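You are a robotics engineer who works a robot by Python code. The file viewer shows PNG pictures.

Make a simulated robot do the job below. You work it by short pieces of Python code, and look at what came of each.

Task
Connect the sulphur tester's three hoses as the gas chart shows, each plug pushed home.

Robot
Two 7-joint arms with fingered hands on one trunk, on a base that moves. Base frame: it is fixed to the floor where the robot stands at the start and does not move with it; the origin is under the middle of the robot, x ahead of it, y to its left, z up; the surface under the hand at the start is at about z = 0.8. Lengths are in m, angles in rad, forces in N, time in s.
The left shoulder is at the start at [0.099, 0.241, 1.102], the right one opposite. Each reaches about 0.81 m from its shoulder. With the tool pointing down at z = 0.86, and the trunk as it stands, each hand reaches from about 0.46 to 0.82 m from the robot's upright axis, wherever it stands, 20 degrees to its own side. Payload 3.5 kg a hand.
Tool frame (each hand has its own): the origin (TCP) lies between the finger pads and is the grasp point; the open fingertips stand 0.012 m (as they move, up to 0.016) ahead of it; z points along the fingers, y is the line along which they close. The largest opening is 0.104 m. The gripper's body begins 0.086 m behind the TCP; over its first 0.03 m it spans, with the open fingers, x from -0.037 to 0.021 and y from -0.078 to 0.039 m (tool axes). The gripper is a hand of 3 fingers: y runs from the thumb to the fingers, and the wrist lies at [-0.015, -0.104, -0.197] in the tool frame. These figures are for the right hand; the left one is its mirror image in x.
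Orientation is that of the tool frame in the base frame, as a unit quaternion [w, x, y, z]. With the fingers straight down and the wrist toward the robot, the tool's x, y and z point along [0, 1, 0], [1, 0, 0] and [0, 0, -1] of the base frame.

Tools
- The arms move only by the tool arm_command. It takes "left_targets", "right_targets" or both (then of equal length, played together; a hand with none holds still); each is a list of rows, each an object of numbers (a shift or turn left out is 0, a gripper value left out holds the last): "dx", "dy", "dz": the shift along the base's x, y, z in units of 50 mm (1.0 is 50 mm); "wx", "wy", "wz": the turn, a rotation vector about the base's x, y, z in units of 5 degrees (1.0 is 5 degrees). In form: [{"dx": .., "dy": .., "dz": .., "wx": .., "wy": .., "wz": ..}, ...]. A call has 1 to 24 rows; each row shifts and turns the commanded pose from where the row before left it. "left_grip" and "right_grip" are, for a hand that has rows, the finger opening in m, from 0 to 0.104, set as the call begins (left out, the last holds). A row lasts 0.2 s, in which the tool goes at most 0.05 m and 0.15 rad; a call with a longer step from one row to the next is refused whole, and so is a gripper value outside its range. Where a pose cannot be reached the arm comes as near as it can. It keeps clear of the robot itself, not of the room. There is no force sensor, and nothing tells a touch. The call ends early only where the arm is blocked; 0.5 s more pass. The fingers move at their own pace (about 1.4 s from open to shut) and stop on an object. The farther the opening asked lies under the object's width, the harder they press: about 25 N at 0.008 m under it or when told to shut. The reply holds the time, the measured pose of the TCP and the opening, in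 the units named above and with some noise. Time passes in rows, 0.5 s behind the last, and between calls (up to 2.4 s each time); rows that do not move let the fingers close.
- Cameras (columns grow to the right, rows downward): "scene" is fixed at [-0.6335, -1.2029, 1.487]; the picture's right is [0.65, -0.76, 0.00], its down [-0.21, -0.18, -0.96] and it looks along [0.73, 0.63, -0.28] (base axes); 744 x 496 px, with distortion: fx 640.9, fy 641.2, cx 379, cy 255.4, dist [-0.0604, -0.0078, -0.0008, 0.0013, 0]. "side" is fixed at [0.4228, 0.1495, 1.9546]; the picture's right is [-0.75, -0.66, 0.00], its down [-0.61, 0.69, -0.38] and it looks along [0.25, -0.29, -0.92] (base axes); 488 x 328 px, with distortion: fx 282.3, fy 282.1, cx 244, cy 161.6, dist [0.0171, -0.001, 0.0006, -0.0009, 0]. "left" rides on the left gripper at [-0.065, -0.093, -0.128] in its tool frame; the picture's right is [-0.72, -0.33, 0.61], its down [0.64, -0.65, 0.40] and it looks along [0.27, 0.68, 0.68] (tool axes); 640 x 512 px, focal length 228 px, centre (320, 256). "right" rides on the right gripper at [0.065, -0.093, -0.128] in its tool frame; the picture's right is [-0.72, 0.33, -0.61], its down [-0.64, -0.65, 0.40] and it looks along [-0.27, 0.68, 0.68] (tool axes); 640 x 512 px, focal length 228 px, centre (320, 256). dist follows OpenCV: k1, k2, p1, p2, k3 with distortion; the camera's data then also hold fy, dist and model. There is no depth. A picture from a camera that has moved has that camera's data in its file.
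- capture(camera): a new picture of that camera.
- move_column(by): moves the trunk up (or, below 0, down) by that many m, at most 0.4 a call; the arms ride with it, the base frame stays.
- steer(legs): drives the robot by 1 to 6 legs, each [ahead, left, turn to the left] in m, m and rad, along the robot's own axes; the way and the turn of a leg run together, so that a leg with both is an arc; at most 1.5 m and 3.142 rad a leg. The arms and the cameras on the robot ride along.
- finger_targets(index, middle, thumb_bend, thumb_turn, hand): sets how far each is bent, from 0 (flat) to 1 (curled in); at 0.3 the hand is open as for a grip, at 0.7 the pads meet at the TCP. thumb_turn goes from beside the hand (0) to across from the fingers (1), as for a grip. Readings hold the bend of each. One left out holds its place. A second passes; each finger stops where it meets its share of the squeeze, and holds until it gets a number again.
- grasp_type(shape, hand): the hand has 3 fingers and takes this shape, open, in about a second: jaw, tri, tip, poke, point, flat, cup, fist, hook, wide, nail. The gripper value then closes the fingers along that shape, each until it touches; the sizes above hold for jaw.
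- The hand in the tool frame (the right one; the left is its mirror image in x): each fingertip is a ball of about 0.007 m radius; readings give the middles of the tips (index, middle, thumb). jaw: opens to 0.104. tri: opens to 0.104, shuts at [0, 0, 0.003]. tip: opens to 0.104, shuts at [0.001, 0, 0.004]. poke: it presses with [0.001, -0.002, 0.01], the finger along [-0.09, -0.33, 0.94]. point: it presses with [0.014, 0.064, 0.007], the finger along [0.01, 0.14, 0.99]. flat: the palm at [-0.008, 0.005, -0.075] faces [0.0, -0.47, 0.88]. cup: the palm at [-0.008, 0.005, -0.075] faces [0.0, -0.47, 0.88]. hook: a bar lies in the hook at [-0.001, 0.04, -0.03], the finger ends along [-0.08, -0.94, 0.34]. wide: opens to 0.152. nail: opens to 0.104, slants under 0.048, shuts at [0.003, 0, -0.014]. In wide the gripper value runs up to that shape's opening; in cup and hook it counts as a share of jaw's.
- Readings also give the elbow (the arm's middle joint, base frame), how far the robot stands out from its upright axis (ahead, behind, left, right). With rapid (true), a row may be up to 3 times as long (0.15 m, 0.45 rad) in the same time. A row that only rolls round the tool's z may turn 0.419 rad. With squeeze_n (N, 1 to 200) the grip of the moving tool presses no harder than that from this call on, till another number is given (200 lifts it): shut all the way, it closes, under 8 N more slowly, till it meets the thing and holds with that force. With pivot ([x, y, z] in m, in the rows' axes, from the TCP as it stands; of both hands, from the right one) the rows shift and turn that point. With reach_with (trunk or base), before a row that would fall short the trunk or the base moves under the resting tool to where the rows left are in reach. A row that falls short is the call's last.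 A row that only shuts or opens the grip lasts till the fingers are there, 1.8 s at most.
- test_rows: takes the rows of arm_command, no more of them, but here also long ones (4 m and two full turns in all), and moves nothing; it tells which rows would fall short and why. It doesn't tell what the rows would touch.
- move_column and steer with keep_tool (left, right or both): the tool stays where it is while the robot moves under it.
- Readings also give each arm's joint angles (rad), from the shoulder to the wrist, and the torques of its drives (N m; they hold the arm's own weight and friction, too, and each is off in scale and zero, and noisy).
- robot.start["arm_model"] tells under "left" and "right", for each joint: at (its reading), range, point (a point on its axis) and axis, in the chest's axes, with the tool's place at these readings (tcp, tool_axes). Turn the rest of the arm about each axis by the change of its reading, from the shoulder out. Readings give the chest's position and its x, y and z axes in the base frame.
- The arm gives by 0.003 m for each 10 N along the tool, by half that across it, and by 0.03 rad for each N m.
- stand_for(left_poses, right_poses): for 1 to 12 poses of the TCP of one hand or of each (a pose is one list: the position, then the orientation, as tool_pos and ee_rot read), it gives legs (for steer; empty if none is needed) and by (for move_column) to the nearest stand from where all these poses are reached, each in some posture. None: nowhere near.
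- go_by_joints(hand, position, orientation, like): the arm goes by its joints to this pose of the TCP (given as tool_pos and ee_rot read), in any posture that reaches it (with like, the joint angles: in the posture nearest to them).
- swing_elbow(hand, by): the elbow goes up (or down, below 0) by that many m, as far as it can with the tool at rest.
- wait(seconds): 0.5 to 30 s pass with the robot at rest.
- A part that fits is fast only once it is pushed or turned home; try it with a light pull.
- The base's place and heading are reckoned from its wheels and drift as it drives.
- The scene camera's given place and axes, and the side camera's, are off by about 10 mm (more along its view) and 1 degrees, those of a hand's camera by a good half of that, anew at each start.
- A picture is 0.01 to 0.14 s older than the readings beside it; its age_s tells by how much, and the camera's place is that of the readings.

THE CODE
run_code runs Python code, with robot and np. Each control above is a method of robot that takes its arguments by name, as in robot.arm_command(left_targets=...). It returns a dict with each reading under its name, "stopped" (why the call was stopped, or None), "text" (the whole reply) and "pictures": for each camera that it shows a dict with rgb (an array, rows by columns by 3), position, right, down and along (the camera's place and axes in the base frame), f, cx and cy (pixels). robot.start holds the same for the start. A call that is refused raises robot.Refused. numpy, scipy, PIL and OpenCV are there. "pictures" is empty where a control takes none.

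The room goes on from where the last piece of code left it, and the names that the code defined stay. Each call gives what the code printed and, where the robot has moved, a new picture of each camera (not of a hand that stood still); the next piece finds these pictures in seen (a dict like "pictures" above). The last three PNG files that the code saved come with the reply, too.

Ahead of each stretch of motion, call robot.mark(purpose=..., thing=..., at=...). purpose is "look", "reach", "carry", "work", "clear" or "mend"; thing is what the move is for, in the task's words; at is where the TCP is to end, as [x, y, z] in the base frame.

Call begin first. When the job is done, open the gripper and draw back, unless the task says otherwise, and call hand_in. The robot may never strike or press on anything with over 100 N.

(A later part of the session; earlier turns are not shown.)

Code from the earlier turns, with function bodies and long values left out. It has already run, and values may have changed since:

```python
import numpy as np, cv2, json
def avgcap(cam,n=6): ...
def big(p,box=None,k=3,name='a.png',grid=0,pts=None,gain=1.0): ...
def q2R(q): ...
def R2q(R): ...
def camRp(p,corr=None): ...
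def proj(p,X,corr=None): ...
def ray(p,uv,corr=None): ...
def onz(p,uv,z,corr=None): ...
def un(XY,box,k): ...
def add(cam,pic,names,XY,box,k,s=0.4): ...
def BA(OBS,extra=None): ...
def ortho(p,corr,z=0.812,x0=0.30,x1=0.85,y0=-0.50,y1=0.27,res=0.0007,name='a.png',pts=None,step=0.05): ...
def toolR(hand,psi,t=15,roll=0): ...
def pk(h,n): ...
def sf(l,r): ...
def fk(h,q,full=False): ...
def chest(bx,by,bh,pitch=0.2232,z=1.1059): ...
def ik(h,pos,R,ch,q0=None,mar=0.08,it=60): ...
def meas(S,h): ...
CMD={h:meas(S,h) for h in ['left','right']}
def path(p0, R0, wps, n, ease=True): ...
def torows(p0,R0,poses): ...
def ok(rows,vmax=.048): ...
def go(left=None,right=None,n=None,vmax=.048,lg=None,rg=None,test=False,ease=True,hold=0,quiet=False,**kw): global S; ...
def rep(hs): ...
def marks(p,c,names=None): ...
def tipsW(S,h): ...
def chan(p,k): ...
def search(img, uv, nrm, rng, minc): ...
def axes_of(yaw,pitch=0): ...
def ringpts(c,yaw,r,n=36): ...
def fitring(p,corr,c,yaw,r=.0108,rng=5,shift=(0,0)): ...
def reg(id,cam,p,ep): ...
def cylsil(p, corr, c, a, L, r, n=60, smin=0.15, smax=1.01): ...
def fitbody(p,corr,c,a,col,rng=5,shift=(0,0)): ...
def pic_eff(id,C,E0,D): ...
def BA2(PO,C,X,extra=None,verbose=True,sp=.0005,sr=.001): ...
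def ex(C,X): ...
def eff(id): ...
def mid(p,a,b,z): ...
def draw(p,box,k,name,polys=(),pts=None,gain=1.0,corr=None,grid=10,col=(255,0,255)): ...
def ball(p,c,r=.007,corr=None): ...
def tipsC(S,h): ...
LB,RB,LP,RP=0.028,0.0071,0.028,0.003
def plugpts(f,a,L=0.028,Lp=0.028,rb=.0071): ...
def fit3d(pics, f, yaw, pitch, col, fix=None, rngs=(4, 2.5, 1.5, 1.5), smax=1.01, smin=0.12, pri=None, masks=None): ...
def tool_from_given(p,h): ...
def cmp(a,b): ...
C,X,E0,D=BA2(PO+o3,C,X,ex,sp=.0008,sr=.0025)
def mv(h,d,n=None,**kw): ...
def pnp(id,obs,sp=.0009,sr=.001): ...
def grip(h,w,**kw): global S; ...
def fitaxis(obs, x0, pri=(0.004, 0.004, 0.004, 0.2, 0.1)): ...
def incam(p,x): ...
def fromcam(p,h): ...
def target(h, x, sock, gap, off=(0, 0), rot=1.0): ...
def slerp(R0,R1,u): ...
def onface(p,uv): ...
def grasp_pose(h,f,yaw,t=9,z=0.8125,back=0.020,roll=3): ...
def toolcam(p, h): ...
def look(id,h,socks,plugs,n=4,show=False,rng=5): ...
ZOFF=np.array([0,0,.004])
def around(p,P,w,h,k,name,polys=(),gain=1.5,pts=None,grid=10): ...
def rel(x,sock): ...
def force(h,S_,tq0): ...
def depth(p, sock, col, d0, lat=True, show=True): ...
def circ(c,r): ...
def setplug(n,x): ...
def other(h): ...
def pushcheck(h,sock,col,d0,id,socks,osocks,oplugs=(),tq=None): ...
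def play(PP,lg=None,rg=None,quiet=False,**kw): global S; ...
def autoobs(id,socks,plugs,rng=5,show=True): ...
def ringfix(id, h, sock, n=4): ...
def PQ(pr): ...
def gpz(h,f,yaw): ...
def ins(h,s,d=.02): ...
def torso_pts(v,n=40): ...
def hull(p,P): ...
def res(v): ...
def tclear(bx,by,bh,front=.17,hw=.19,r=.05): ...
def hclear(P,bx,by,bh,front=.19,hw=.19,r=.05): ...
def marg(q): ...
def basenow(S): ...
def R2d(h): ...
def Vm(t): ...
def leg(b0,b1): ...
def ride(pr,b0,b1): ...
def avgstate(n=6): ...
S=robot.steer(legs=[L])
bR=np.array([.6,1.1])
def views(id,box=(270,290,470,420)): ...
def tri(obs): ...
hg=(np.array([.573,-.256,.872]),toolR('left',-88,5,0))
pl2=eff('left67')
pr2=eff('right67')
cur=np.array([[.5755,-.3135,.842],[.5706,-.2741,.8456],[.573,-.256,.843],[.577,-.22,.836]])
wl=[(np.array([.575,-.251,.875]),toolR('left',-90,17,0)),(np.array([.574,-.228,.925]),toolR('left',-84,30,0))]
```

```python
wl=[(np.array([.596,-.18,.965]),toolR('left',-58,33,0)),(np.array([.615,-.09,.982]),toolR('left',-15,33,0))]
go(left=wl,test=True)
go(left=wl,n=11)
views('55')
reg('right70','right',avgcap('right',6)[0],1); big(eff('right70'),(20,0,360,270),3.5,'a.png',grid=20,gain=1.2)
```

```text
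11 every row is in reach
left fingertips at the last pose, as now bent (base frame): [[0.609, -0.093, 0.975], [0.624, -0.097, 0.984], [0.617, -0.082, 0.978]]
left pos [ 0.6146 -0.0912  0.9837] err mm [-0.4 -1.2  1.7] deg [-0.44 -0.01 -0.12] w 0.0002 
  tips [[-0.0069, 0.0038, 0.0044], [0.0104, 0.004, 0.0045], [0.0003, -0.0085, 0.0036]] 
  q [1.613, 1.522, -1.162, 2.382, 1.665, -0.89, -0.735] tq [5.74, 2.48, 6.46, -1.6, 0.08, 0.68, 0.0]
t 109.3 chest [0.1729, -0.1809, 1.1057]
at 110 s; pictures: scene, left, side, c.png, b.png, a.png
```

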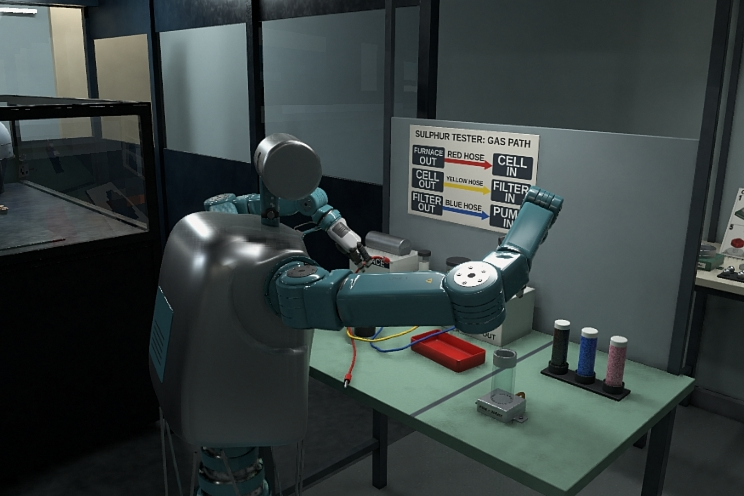

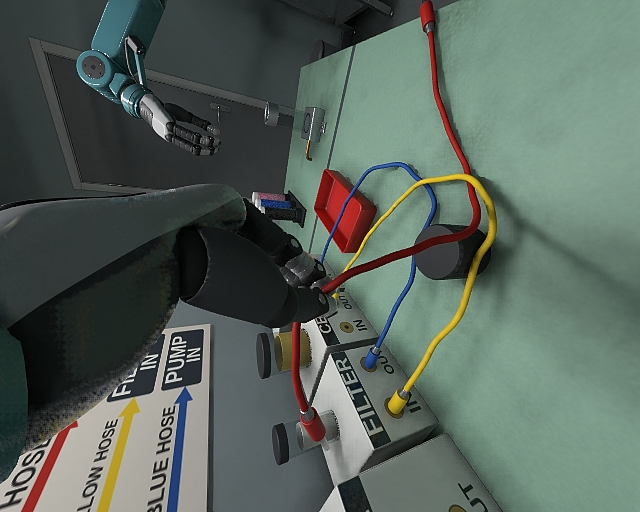

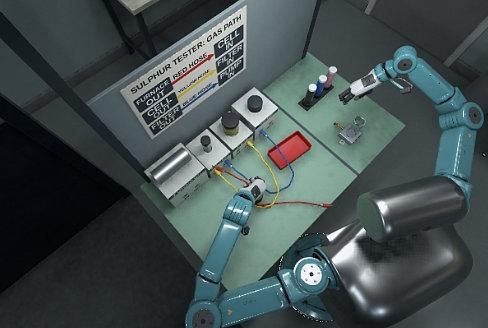

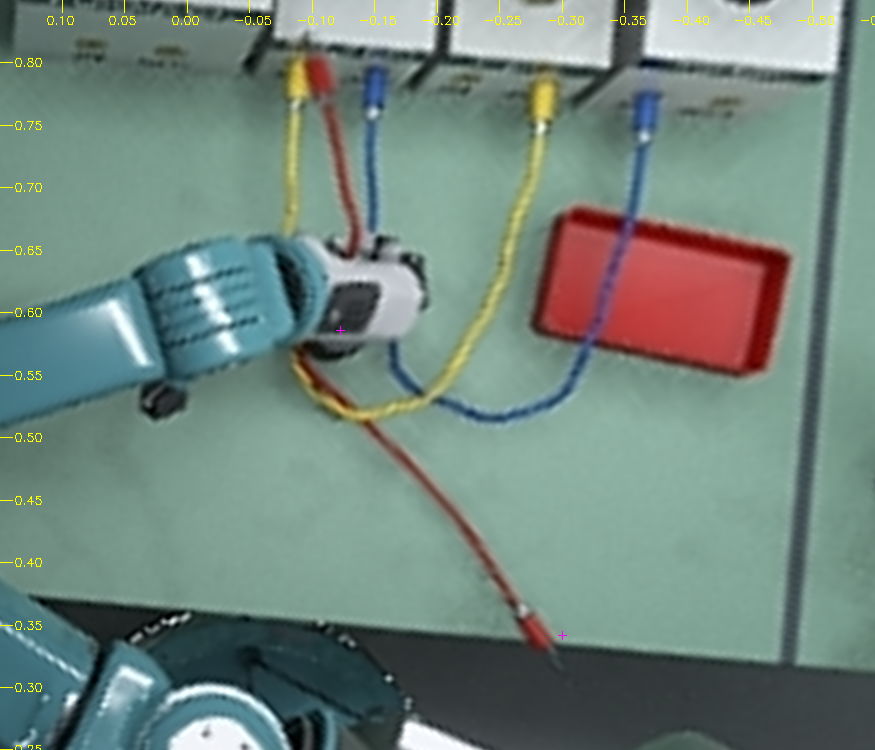

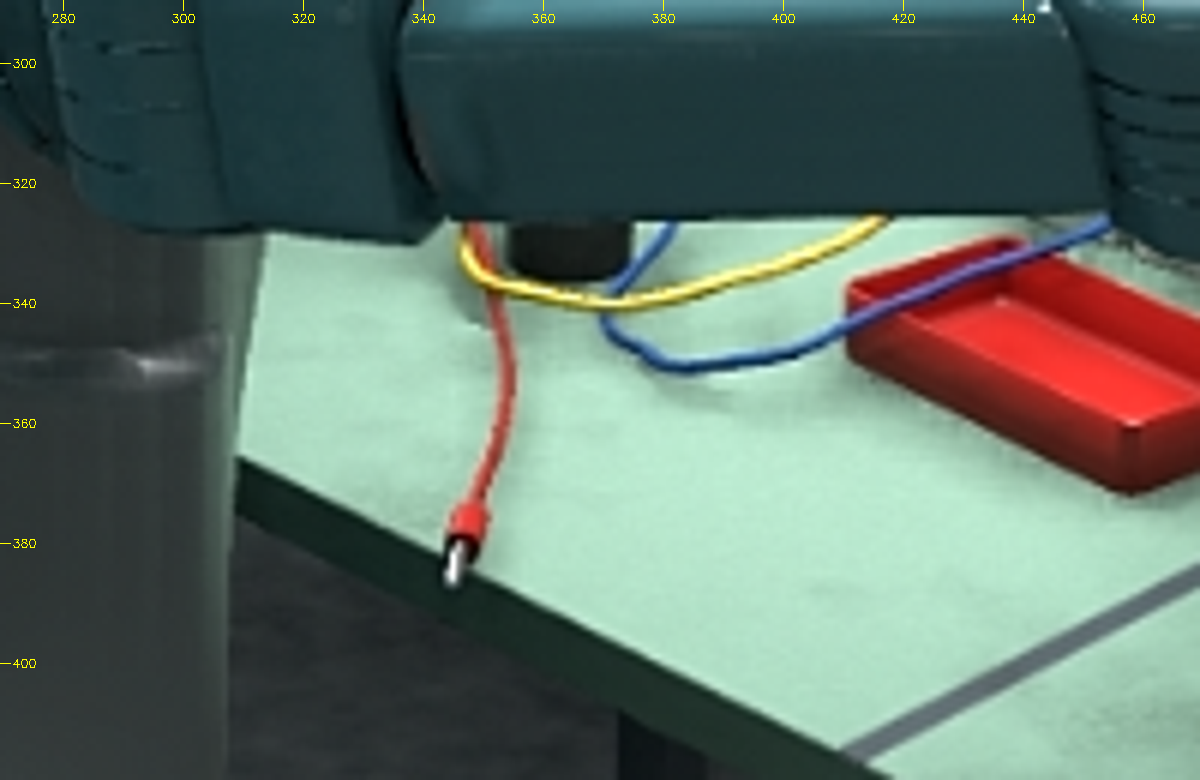

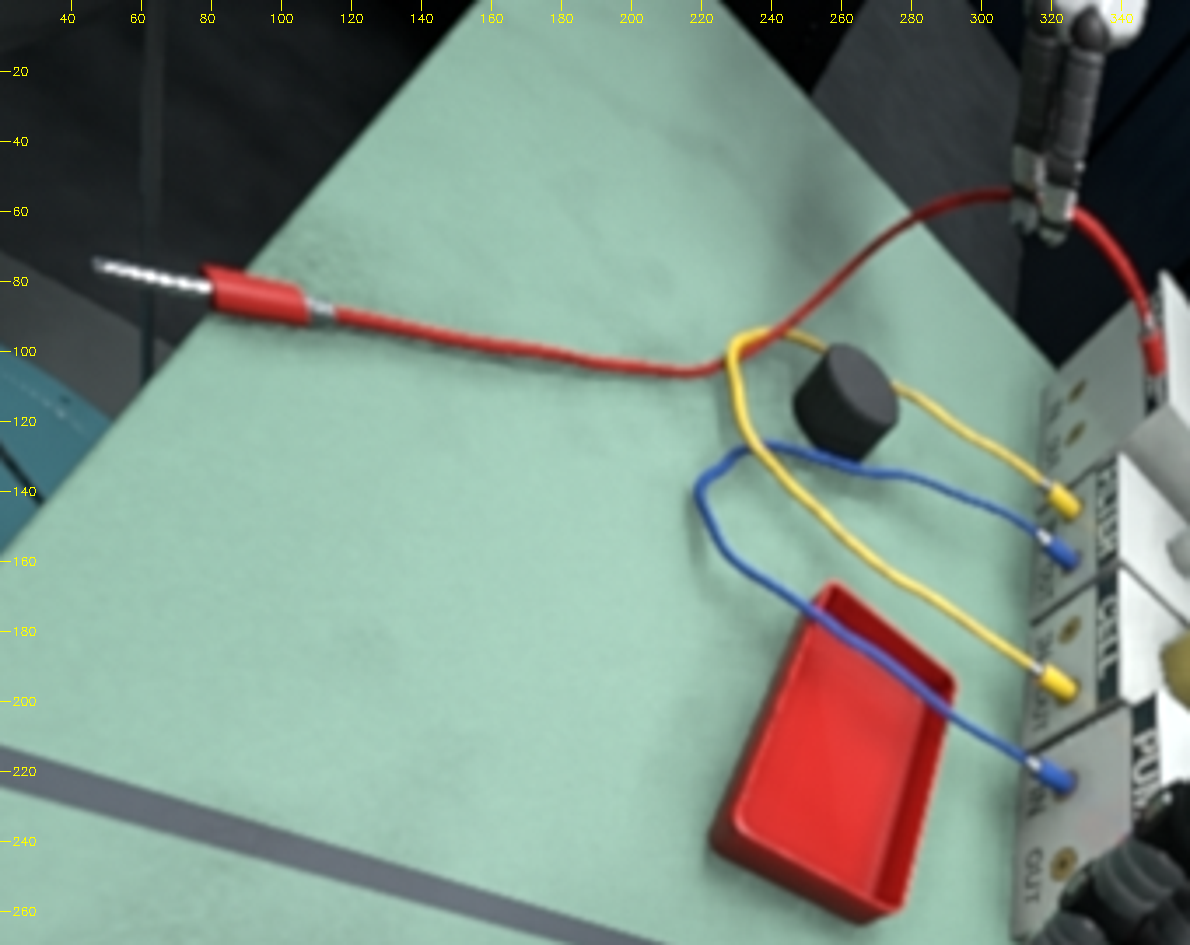

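```python
ps=eff('side55'); reg('left70','left',avgcap('left',6)[0],1); pl=eff('left70'); pr_=eff('right70')
print(X['tabFL'],[onz(eff('side52'),uv,.8077).round(3) for uv in [(238.5,301),(141,185.5)]])
xe=fitaxis([(pl,LP,(326.5,446),1.5),(pl,-.038,(303,406),1.),(pr_,0,bR+(349.8,106.5),1.),(pr_,-.038,bR+(347.8,91),1.)],np.array([.75,-.06,.95,.2,-.5]),pri=(.1,.1,.1,1,1))
p0,R0=CMD['left']; ax=axes_of(*xe[3:])[:,0]
FE=[R0.T@(xe[:3]+ax*s-ZOFF-p0) for s in (LP,0,-.038)]; print(np.round(FE,3))
ortho(eff('side52'),None,z=.8077,x0=.25,x1=.9,y0=-.4,y1=.35,res=.0008,name='c.png')
big(pl,(270,270,420,470),5,'a.png',grid=20,gain=1.4)
```

```text
[0.3836 0.2304 0.807 ] [array([0.381, 0.227, 0.808]), array([0.989, 0.171, 0.808])]
front [ 0.7492 -0.0719  0.9684] tip [ 0.7738 -0.0677  0.9557] yaw,pitch [  9.9 -27. ] sd [1.3 0.9 0.9 1.6 1.3] res [-0.5 -0.1 -0.8  0.5 -1.3 -0.7 -1.8  1.4]
[[ 0.107 -0.063  0.106]
 [ 0.095 -0.052  0.083]
 [ 0.079 -0.038  0.052]]
at 110 s; pictures: c.png, a.png
```

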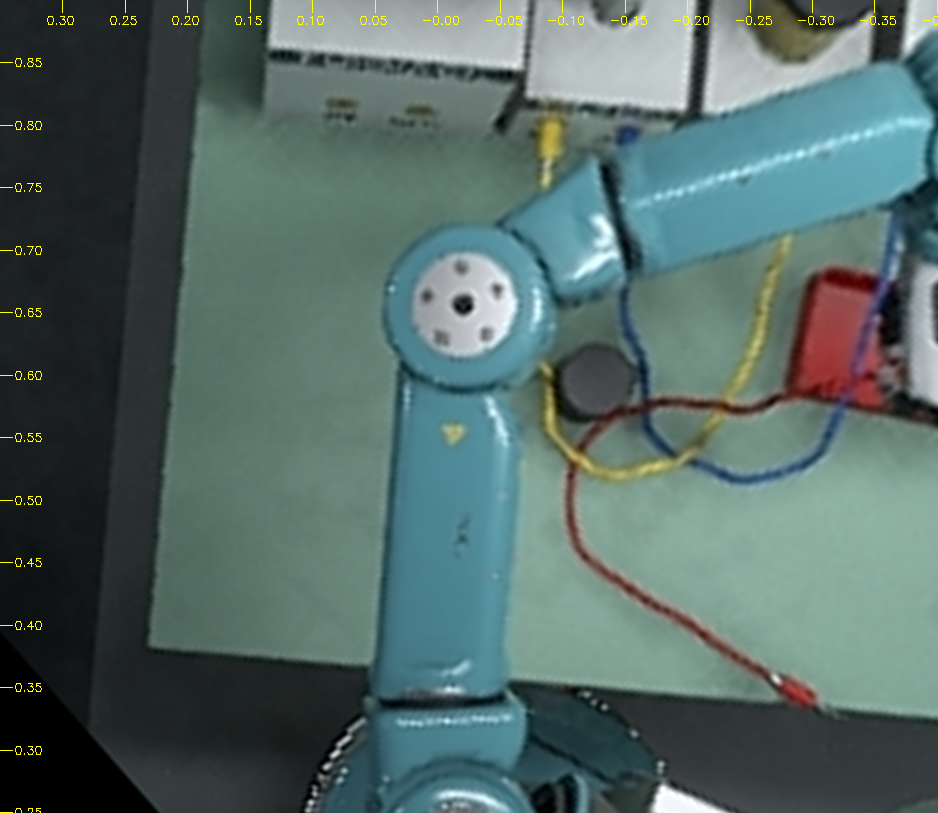

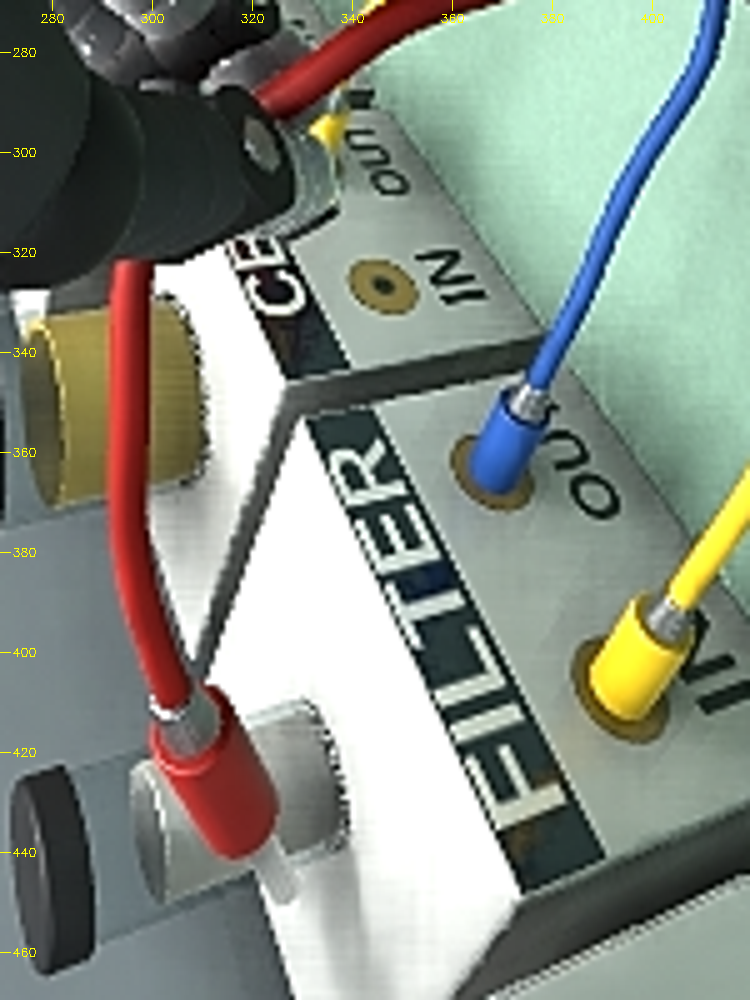

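```python
wl=[(np.array([.636,-.033,.955]),toolR('left',8,24,0)),(np.array([.66,.018,.895]),toolR('left',27,21,0)),(np.array([.672,.04,.832]),toolR('left',34,20,0))]
for P,R in path(*CMD['left'],wl,10): print(P.round(3),(P+R@FE[0]).round(3))
go(left=wl,test=True)
```

```text
[ 0.617 -0.083  0.981] [ 0.774 -0.052  0.947]
[ 0.621 -0.072  0.978] [ 0.773 -0.029  0.938]
[ 0.626 -0.058  0.971] [ 0.772 -0.001  0.925]
[ 0.632 -0.043  0.961] [0.769 0.03  0.911]
[ 0.639 -0.025  0.949] [0.765 0.064 0.894]
[ 0.648 -0.005  0.929] [0.76  0.099 0.872]
[0.657 0.012 0.905] [0.756 0.128 0.845]
[0.664 0.025 0.879] [0.753 0.147 0.818]
[0.669 0.034 0.853] [0.751 0.161 0.79 ]
[0.672 0.04  0.832] [0.751 0.169 0.769]
9 every row is in reach
left fingertips at the last pose, as now bent (base frame): [[0.669, 0.034, 0.826], [0.683, 0.044, 0.832], [0.668, 0.048, 0.828]]
at 110 s; pictures: scene, side
```

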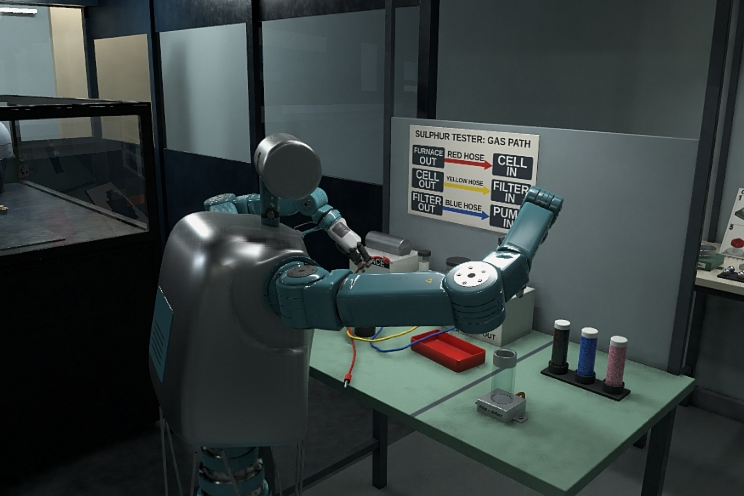

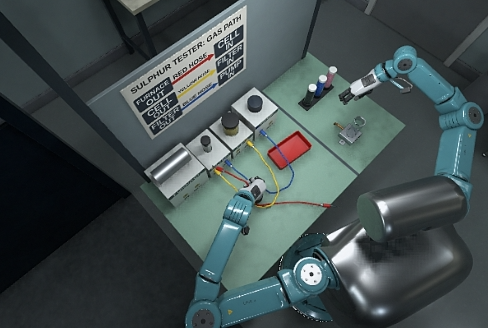

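```python
robot.mark(purpose='mend',thing='red hose, lay its end in front of the furnace',at=[.672,.04,.832])
go(left=wl,n=11)
def views(id,box=(270,290,470,420),y0=-.45,y1=.28):
    reg('side'+id,'side',avgcap('side',8)[0],1); reg('scene'+id,'scene',avgcap('scene',8)[0],1)
    ortho(eff('side'+id),None,z=.8147,x0=.28,x1=.86,y0=y0,y1=y1,res=.0007,name='c.png',pts=[(.578,-.1077)])
    big(eff('scene'+id),box,6,'b.png',grid=20,gain=1.4)
views('56')
reg('right71','right',avgcap('right',6)[0],1); big(eff('right71'),(20,0,360,270),3.5,'a.png',grid=20,gain=1.2)
```

```text
left pos [0.6704 0.0396 0.8297] err mm [-1.6 -0.4 -2.3] deg [ 0.05 -0.09 -0.  ] w 0.0002 
  tips [[-0.0069, 0.0038, 0.0044], [0.0104, 0.004, 0.0045], [0.0003, -0.0085, 0.0036]] 
  q [1.311, 1.667, -1.428, 2.26, 0.878, -0.686, 0.236] tq [4.87, 5.38, 6.37, -0.28, -0.23, 0.52, -0.08]
t 112.4 chest [0.1728, -0.1807, 1.1058]
at 113 s; pictures: scene, left, side, c.png, b.png, a.png
```

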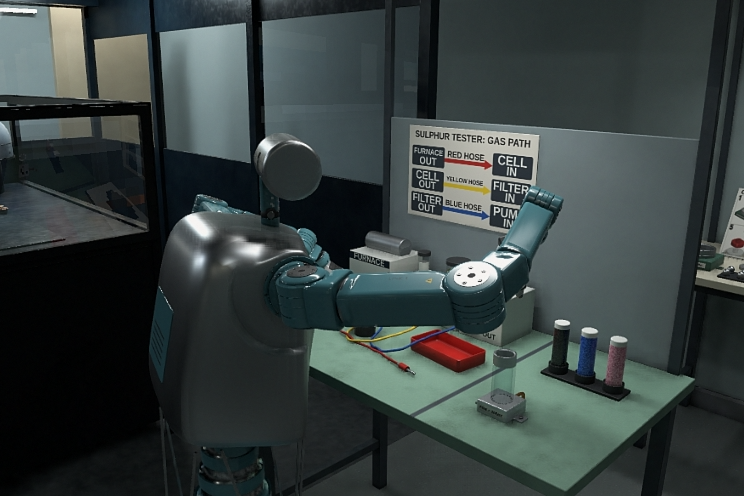

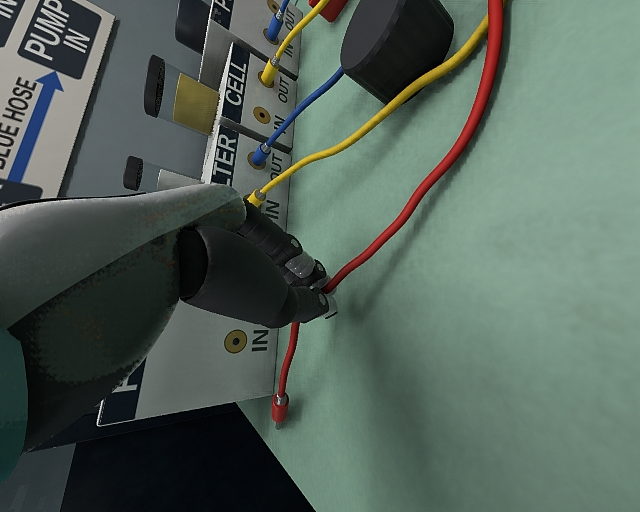

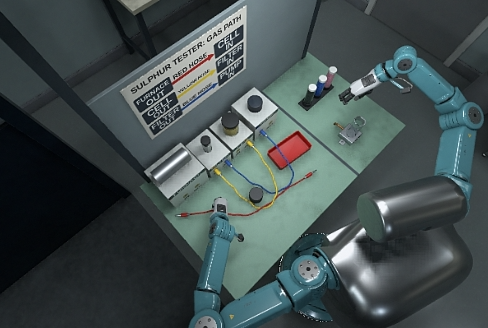

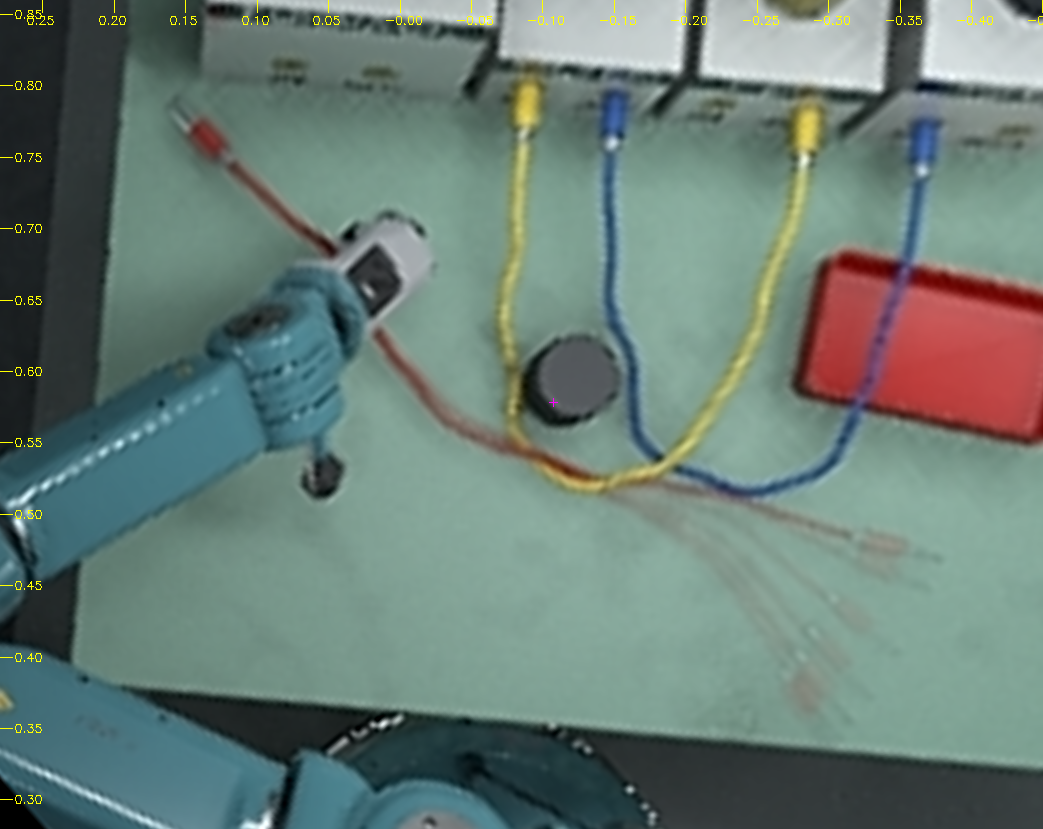

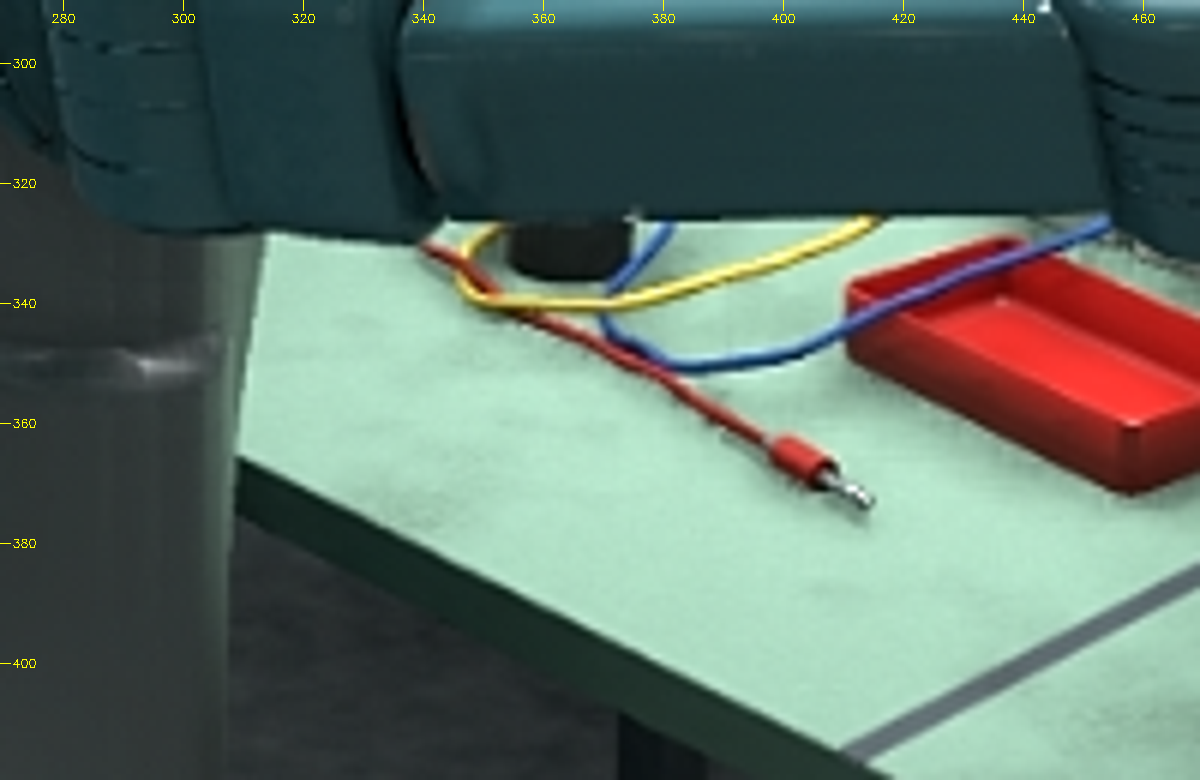

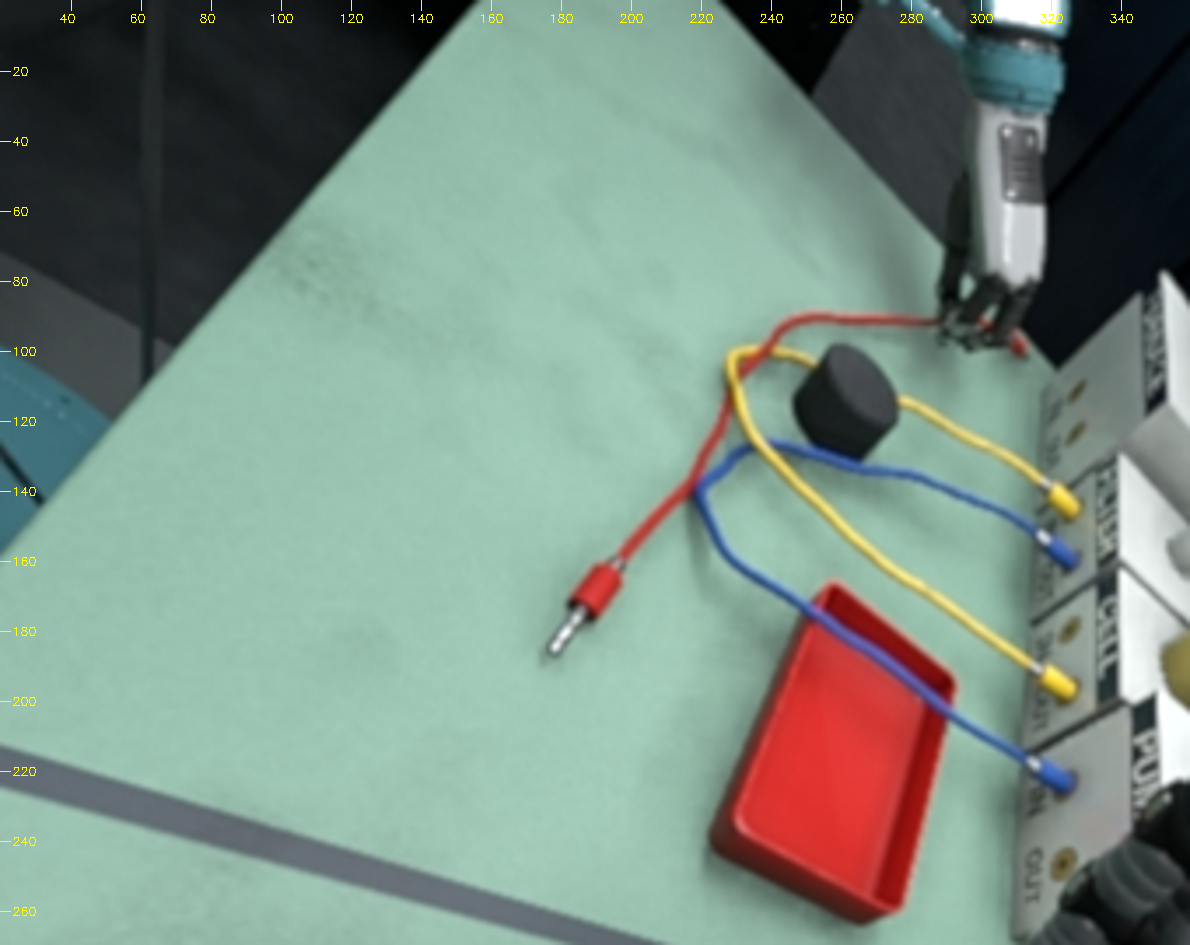

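```python
robot.mark(purpose='mend',thing='red hose, lay its end in front of the furnace',at=[.638,.014,.821])
go(left=[(np.array([.638,.014,.821]),toolR('left',30,14,0))],n=4)
views('57')
reg('left72','left',avgcap('left',6)[0],1); big(eff('left72'),(200,0,560,500),2,'a.png',grid=20,gain=1.4)
```

```text
left pos [0.6359 0.0138 0.8215] err mm [-2.1 -0.2  0.5] deg [-0.33 -0.01  0.22] w 0.0002 
  tips [[-0.0069, 0.0038, 0.0044], [0.0104, 0.004, 0.0045], [0.0003, -0.0085, 0.0036]] 
  q [1.281, 1.662, -1.429, 2.306, 0.977, -0.644, 0.19] tq [4.54, 5.16, 5.95, 0.7, -0.14, 0.56, 0.06]
t 114.5 chest [0.1728, -0.1808, 1.1058]
at 115 s; pictures: scene, left, side, c.png, b.png, a.png
```

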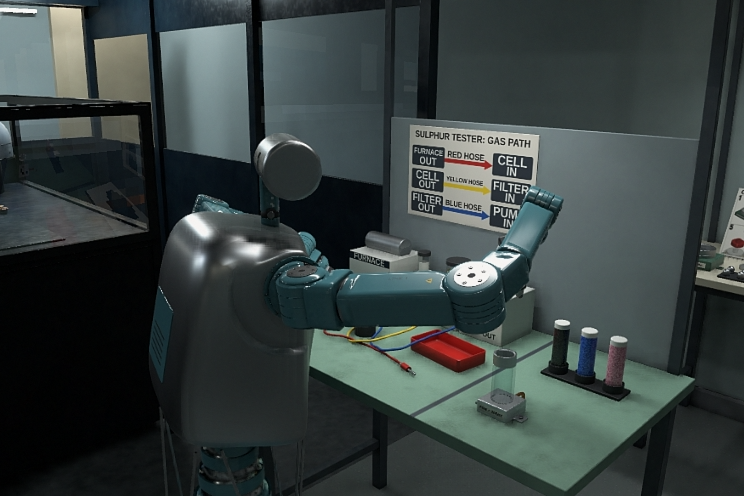

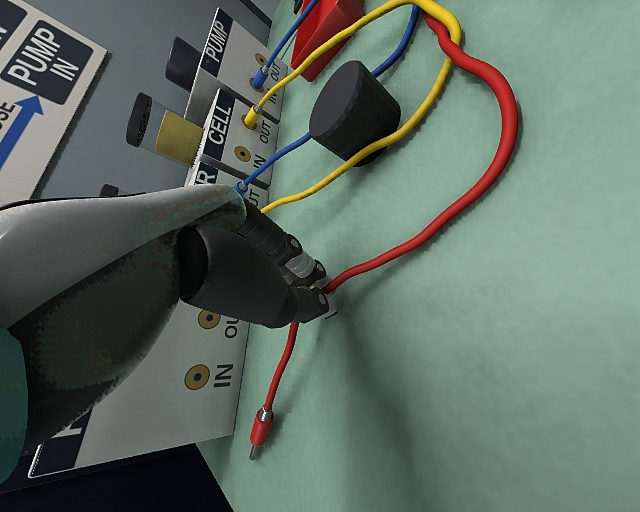

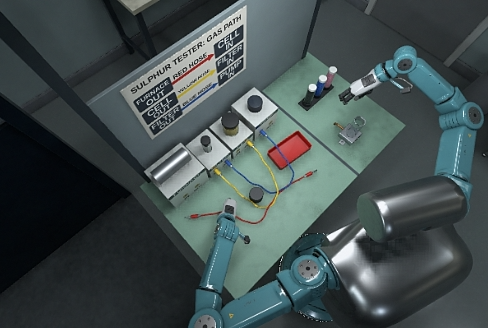

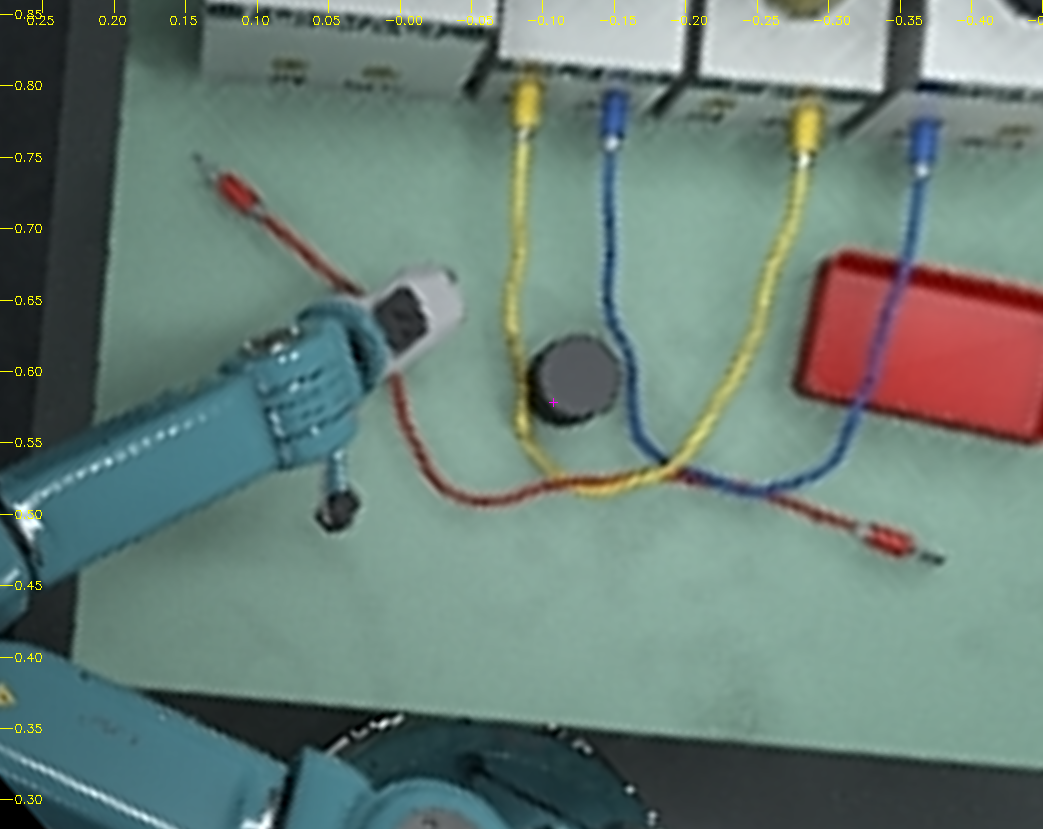

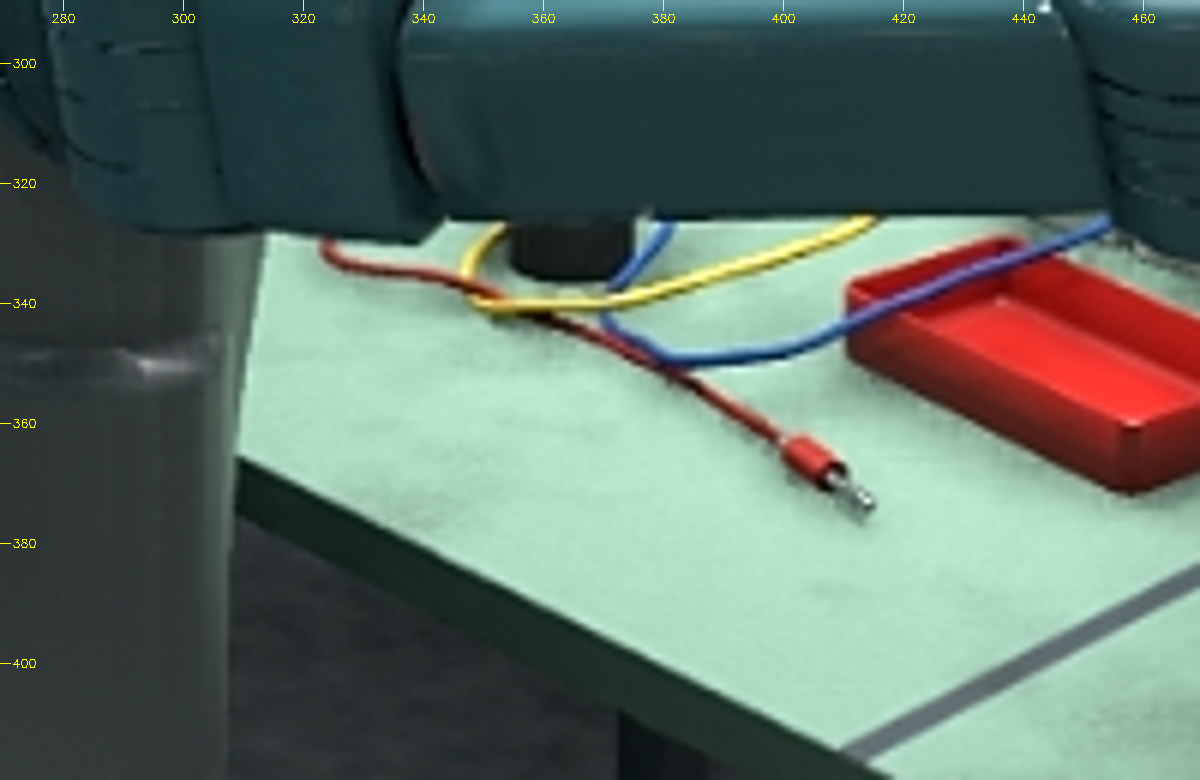

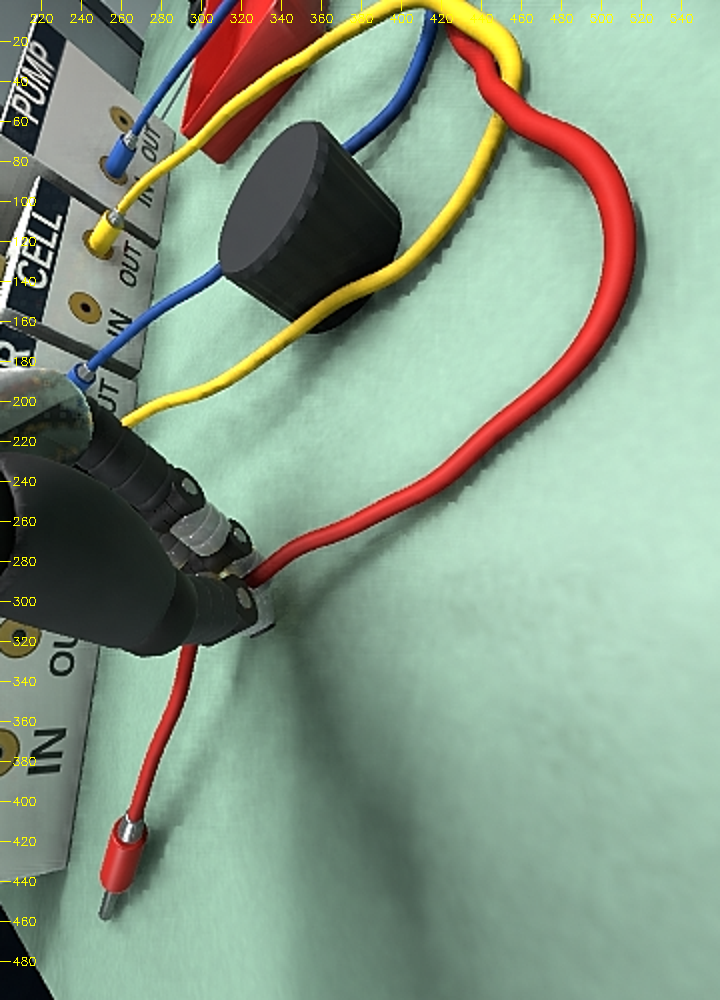

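```python
robot.mark(purpose='clear',thing='red hose',at=[.638,.014,.821])
grip('left',.028)
_=avgcap('side',6)
views('58')
reg('left73','left',avgcap('left',6)[0],1); big(eff('left73'),(200,0,560,500),2,'a.png',grid=20,gain=1.4)
```

```text
left pos [0.6356 0.0139 0.8215] err mm [-2.4 -0.1  0.5] deg [-0.33 -0.01  0.22] w 0.0275 
  tips [[-0.006, 0.0211, 0.0044], [0.0114, 0.0211, 0.0042], [0.0002, -0.022, 0.0025]] 
  q [1.281, 1.663, -1.429, 2.307, 0.977, -0.644, 0.192] tq [5.09, 5.14, 6.09, 0.02, -0.14, 0.45, 0.06]
t 115.7 chest [0.1727, -0.1808, 1.1058]
at 116 s; pictures: scene, left, side, c.png, b.png, a.png
```

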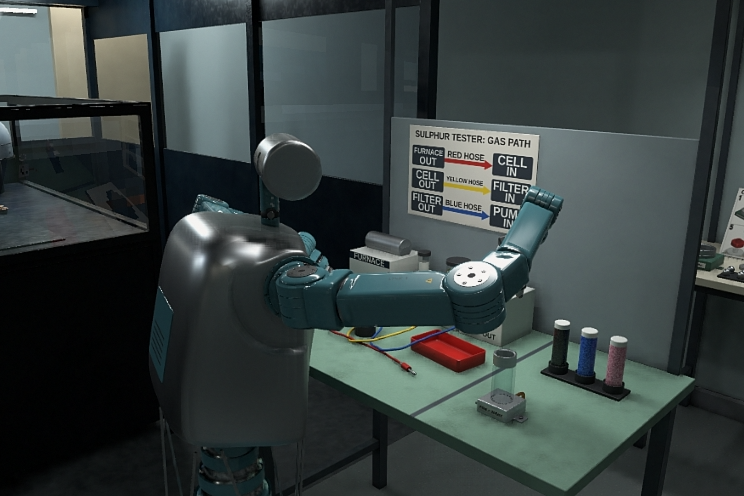

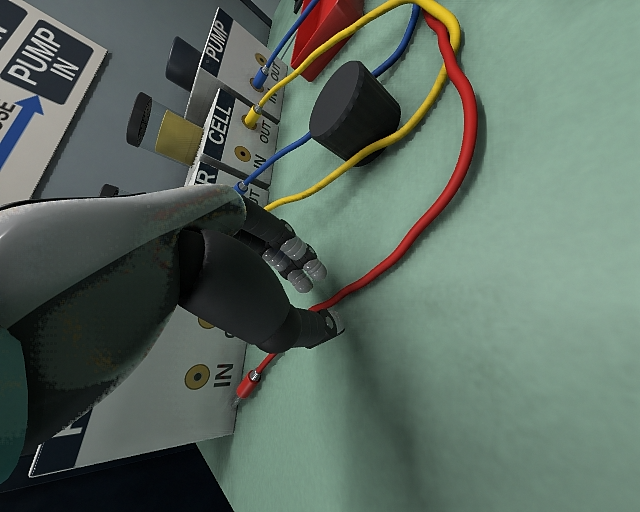

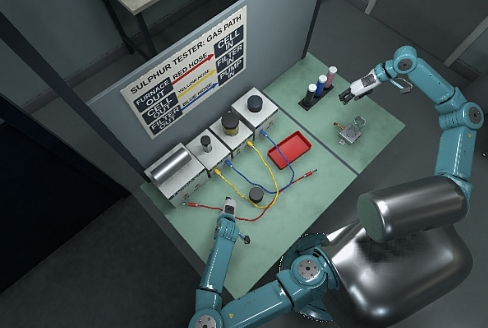

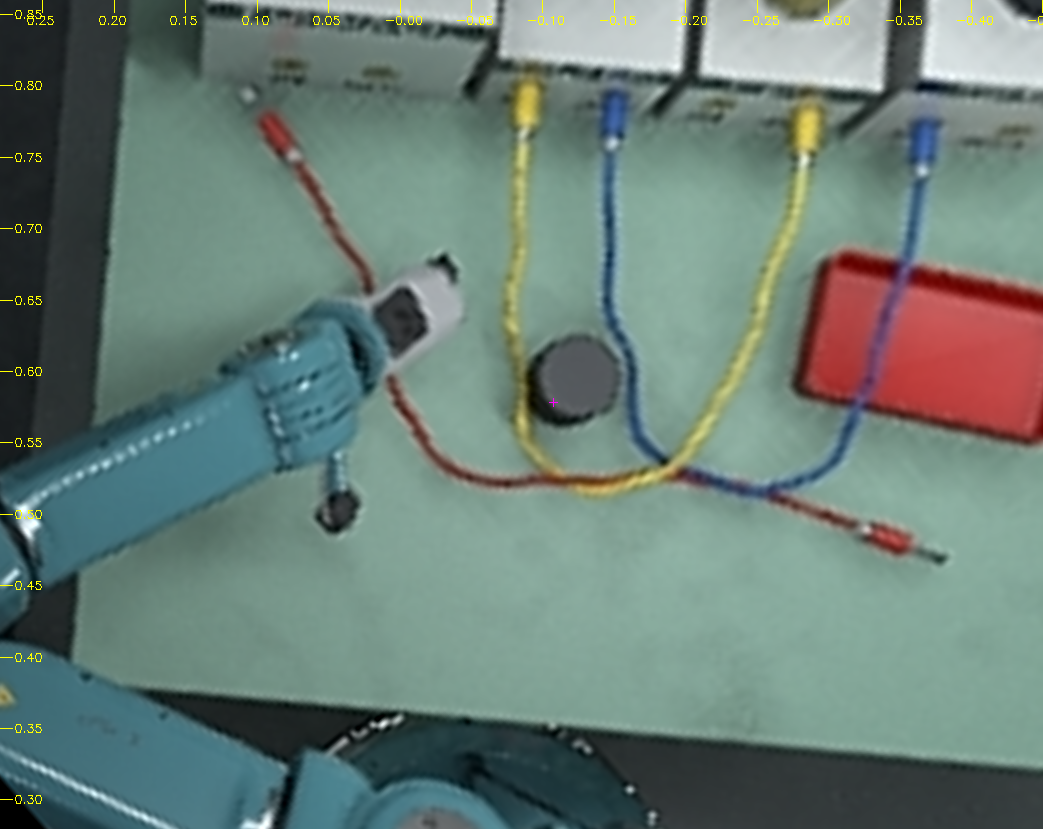

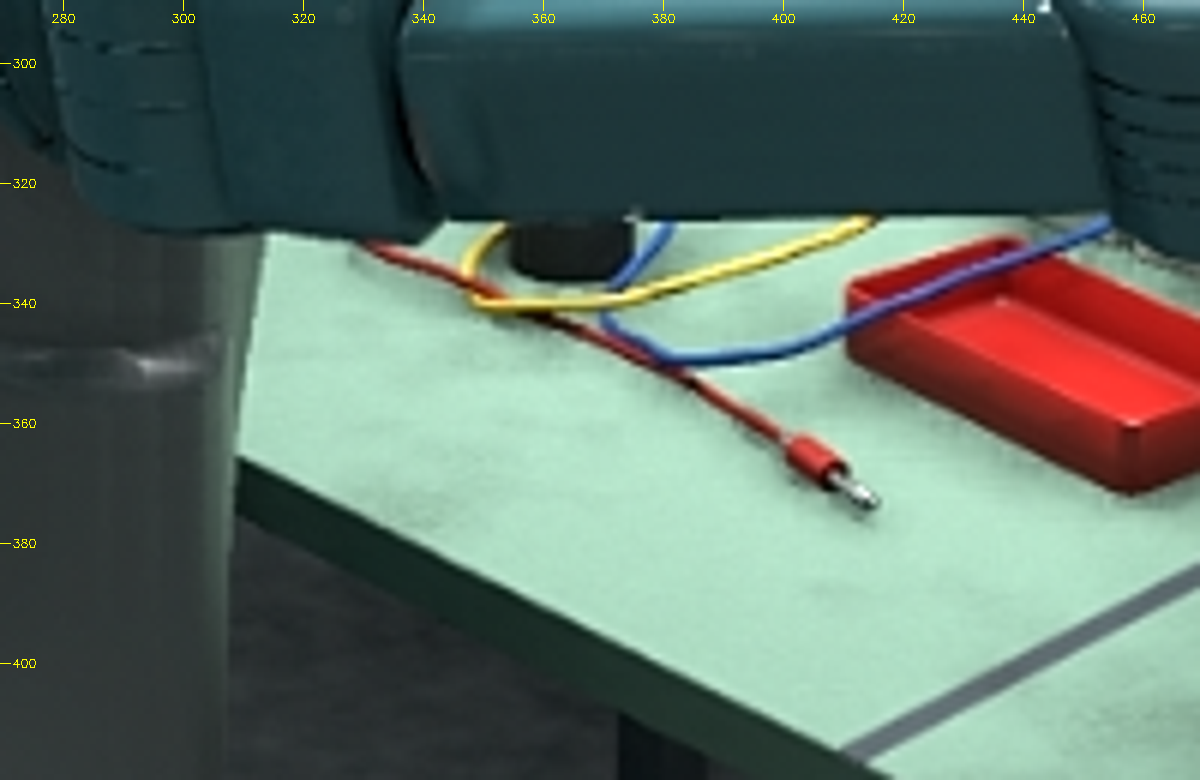

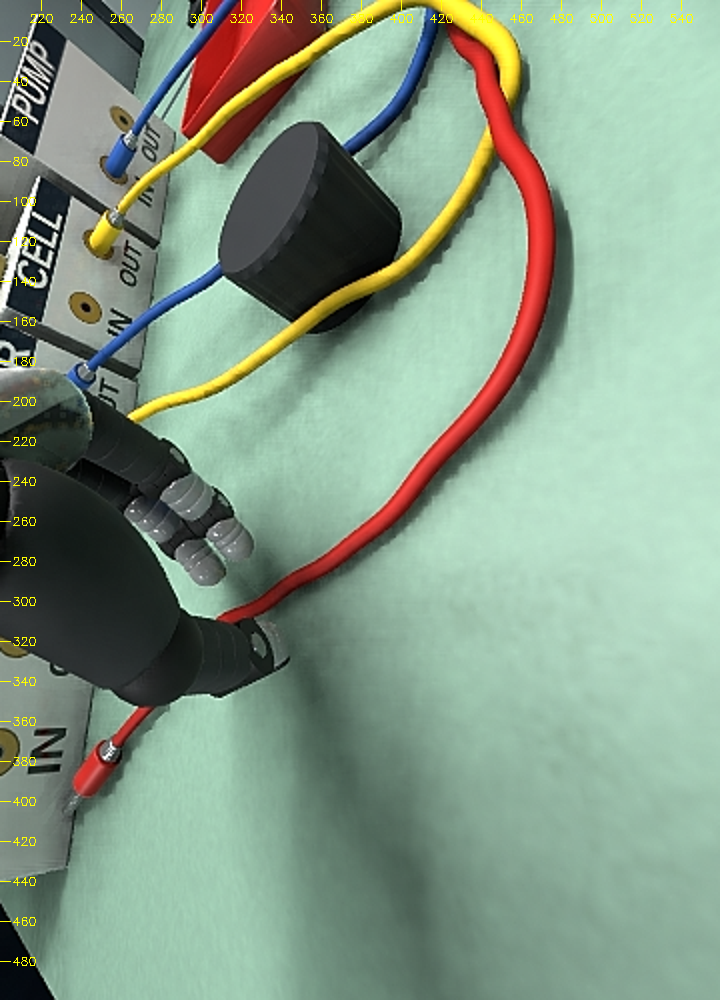

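```python
reg('right73','right',avgcap('right',8)[0],1); pr_=eff('right73')
x0=np.r_[.476,-.357,.8147,np.radians(-103),0]
x2,sd,n=fit3d([pr_],x0[:3],x0[3],0,'R',rngs=(4,2.5,1.5,1.5),pri=[.005,.005,.0003,.2,.01]); print('R2',x2,np.degrees(x2[3:]),n)
draw(pr_,(160,120,240,200),12,'a.png',plugpts(x2[:3],axes_of(*x2[3:])[:,0]),gain=1.2)
ch=(np.array(S['chest position']),np.array(S['chest axes']).T)
for h in ['left','right']:
    q=np.array(S[h+'_joint angles'])
    for nm,ps_ in [('R2',gpz(h,x2[:3],np.degrees(x2[3]))),('pull',(np.array([.48,-.385,.84]),toolR(h,-100,9))),('mid',(np.array([.62,-.35,.88]),toolR(h,-55,9))),('pre',ins(h,'CellIN',.065)),('push',ins(h,'CellIN',.015))]:
        q,e,el=ik(h,ps_[0],ps_[1],ch,q); print(h,nm,q.round(2),round(e,4),el.round(2))
```

```text
R2 [ 0.4805 -0.3512  0.8147 -1.932  -0.0007] [-110.6974   -0.04  ] [42]
left R2 [ 1.52  0.11 -1.48  1.22  1.99 -1.69 -2.01] 0.0 [ 0.56 -0.08  1.02]
left pull [ 1.58  0.   -1.45  1.14  1.98 -1.59 -1.83] 0.0001 [ 0.55 -0.11  1.04]
left mid [ 1.64  0.31 -1.37  1.18  1.96 -1.34 -1.38] 0.0 [ 0.58 -0.02  1.06]
left pre [ 1.56  0.9  -1.42  1.64  1.71 -0.88 -0.68] 0.0 [0.56 0.15 1.06]
left push [ 1.57  0.79 -1.39  1.36  1.81 -0.95 -0.88] 0.0001 [0.57 0.12 1.05]
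right R2 [ 1.53  0.18 -1.7   2.1   0.62 -1.89  1.75] 0.0 [ 0.35 -0.55  1.02]
right pull [ 1.63  0.47 -1.66  2.27  0.7  -1.68  1.5 ] 0.0 [ 0.31 -0.62  1.05]
right mid [ 1.79  0.36 -1.64  1.68  1.18 -0.94  0.38] 0.0 [ 0.33 -0.6   1.1 ]
right pre [ 1.68 -0.32 -1.57  0.5   2.09 -1.02 -1.3 ] 0.0149 [ 0.4  -0.41  1.07]
right push [ 1.7  -0.32 -1.7   0.44  2.25 -0.9  -1.38] 0.0483 [ 0.4  -0.41  1.06]
at 116 s; pictures: a.png
```

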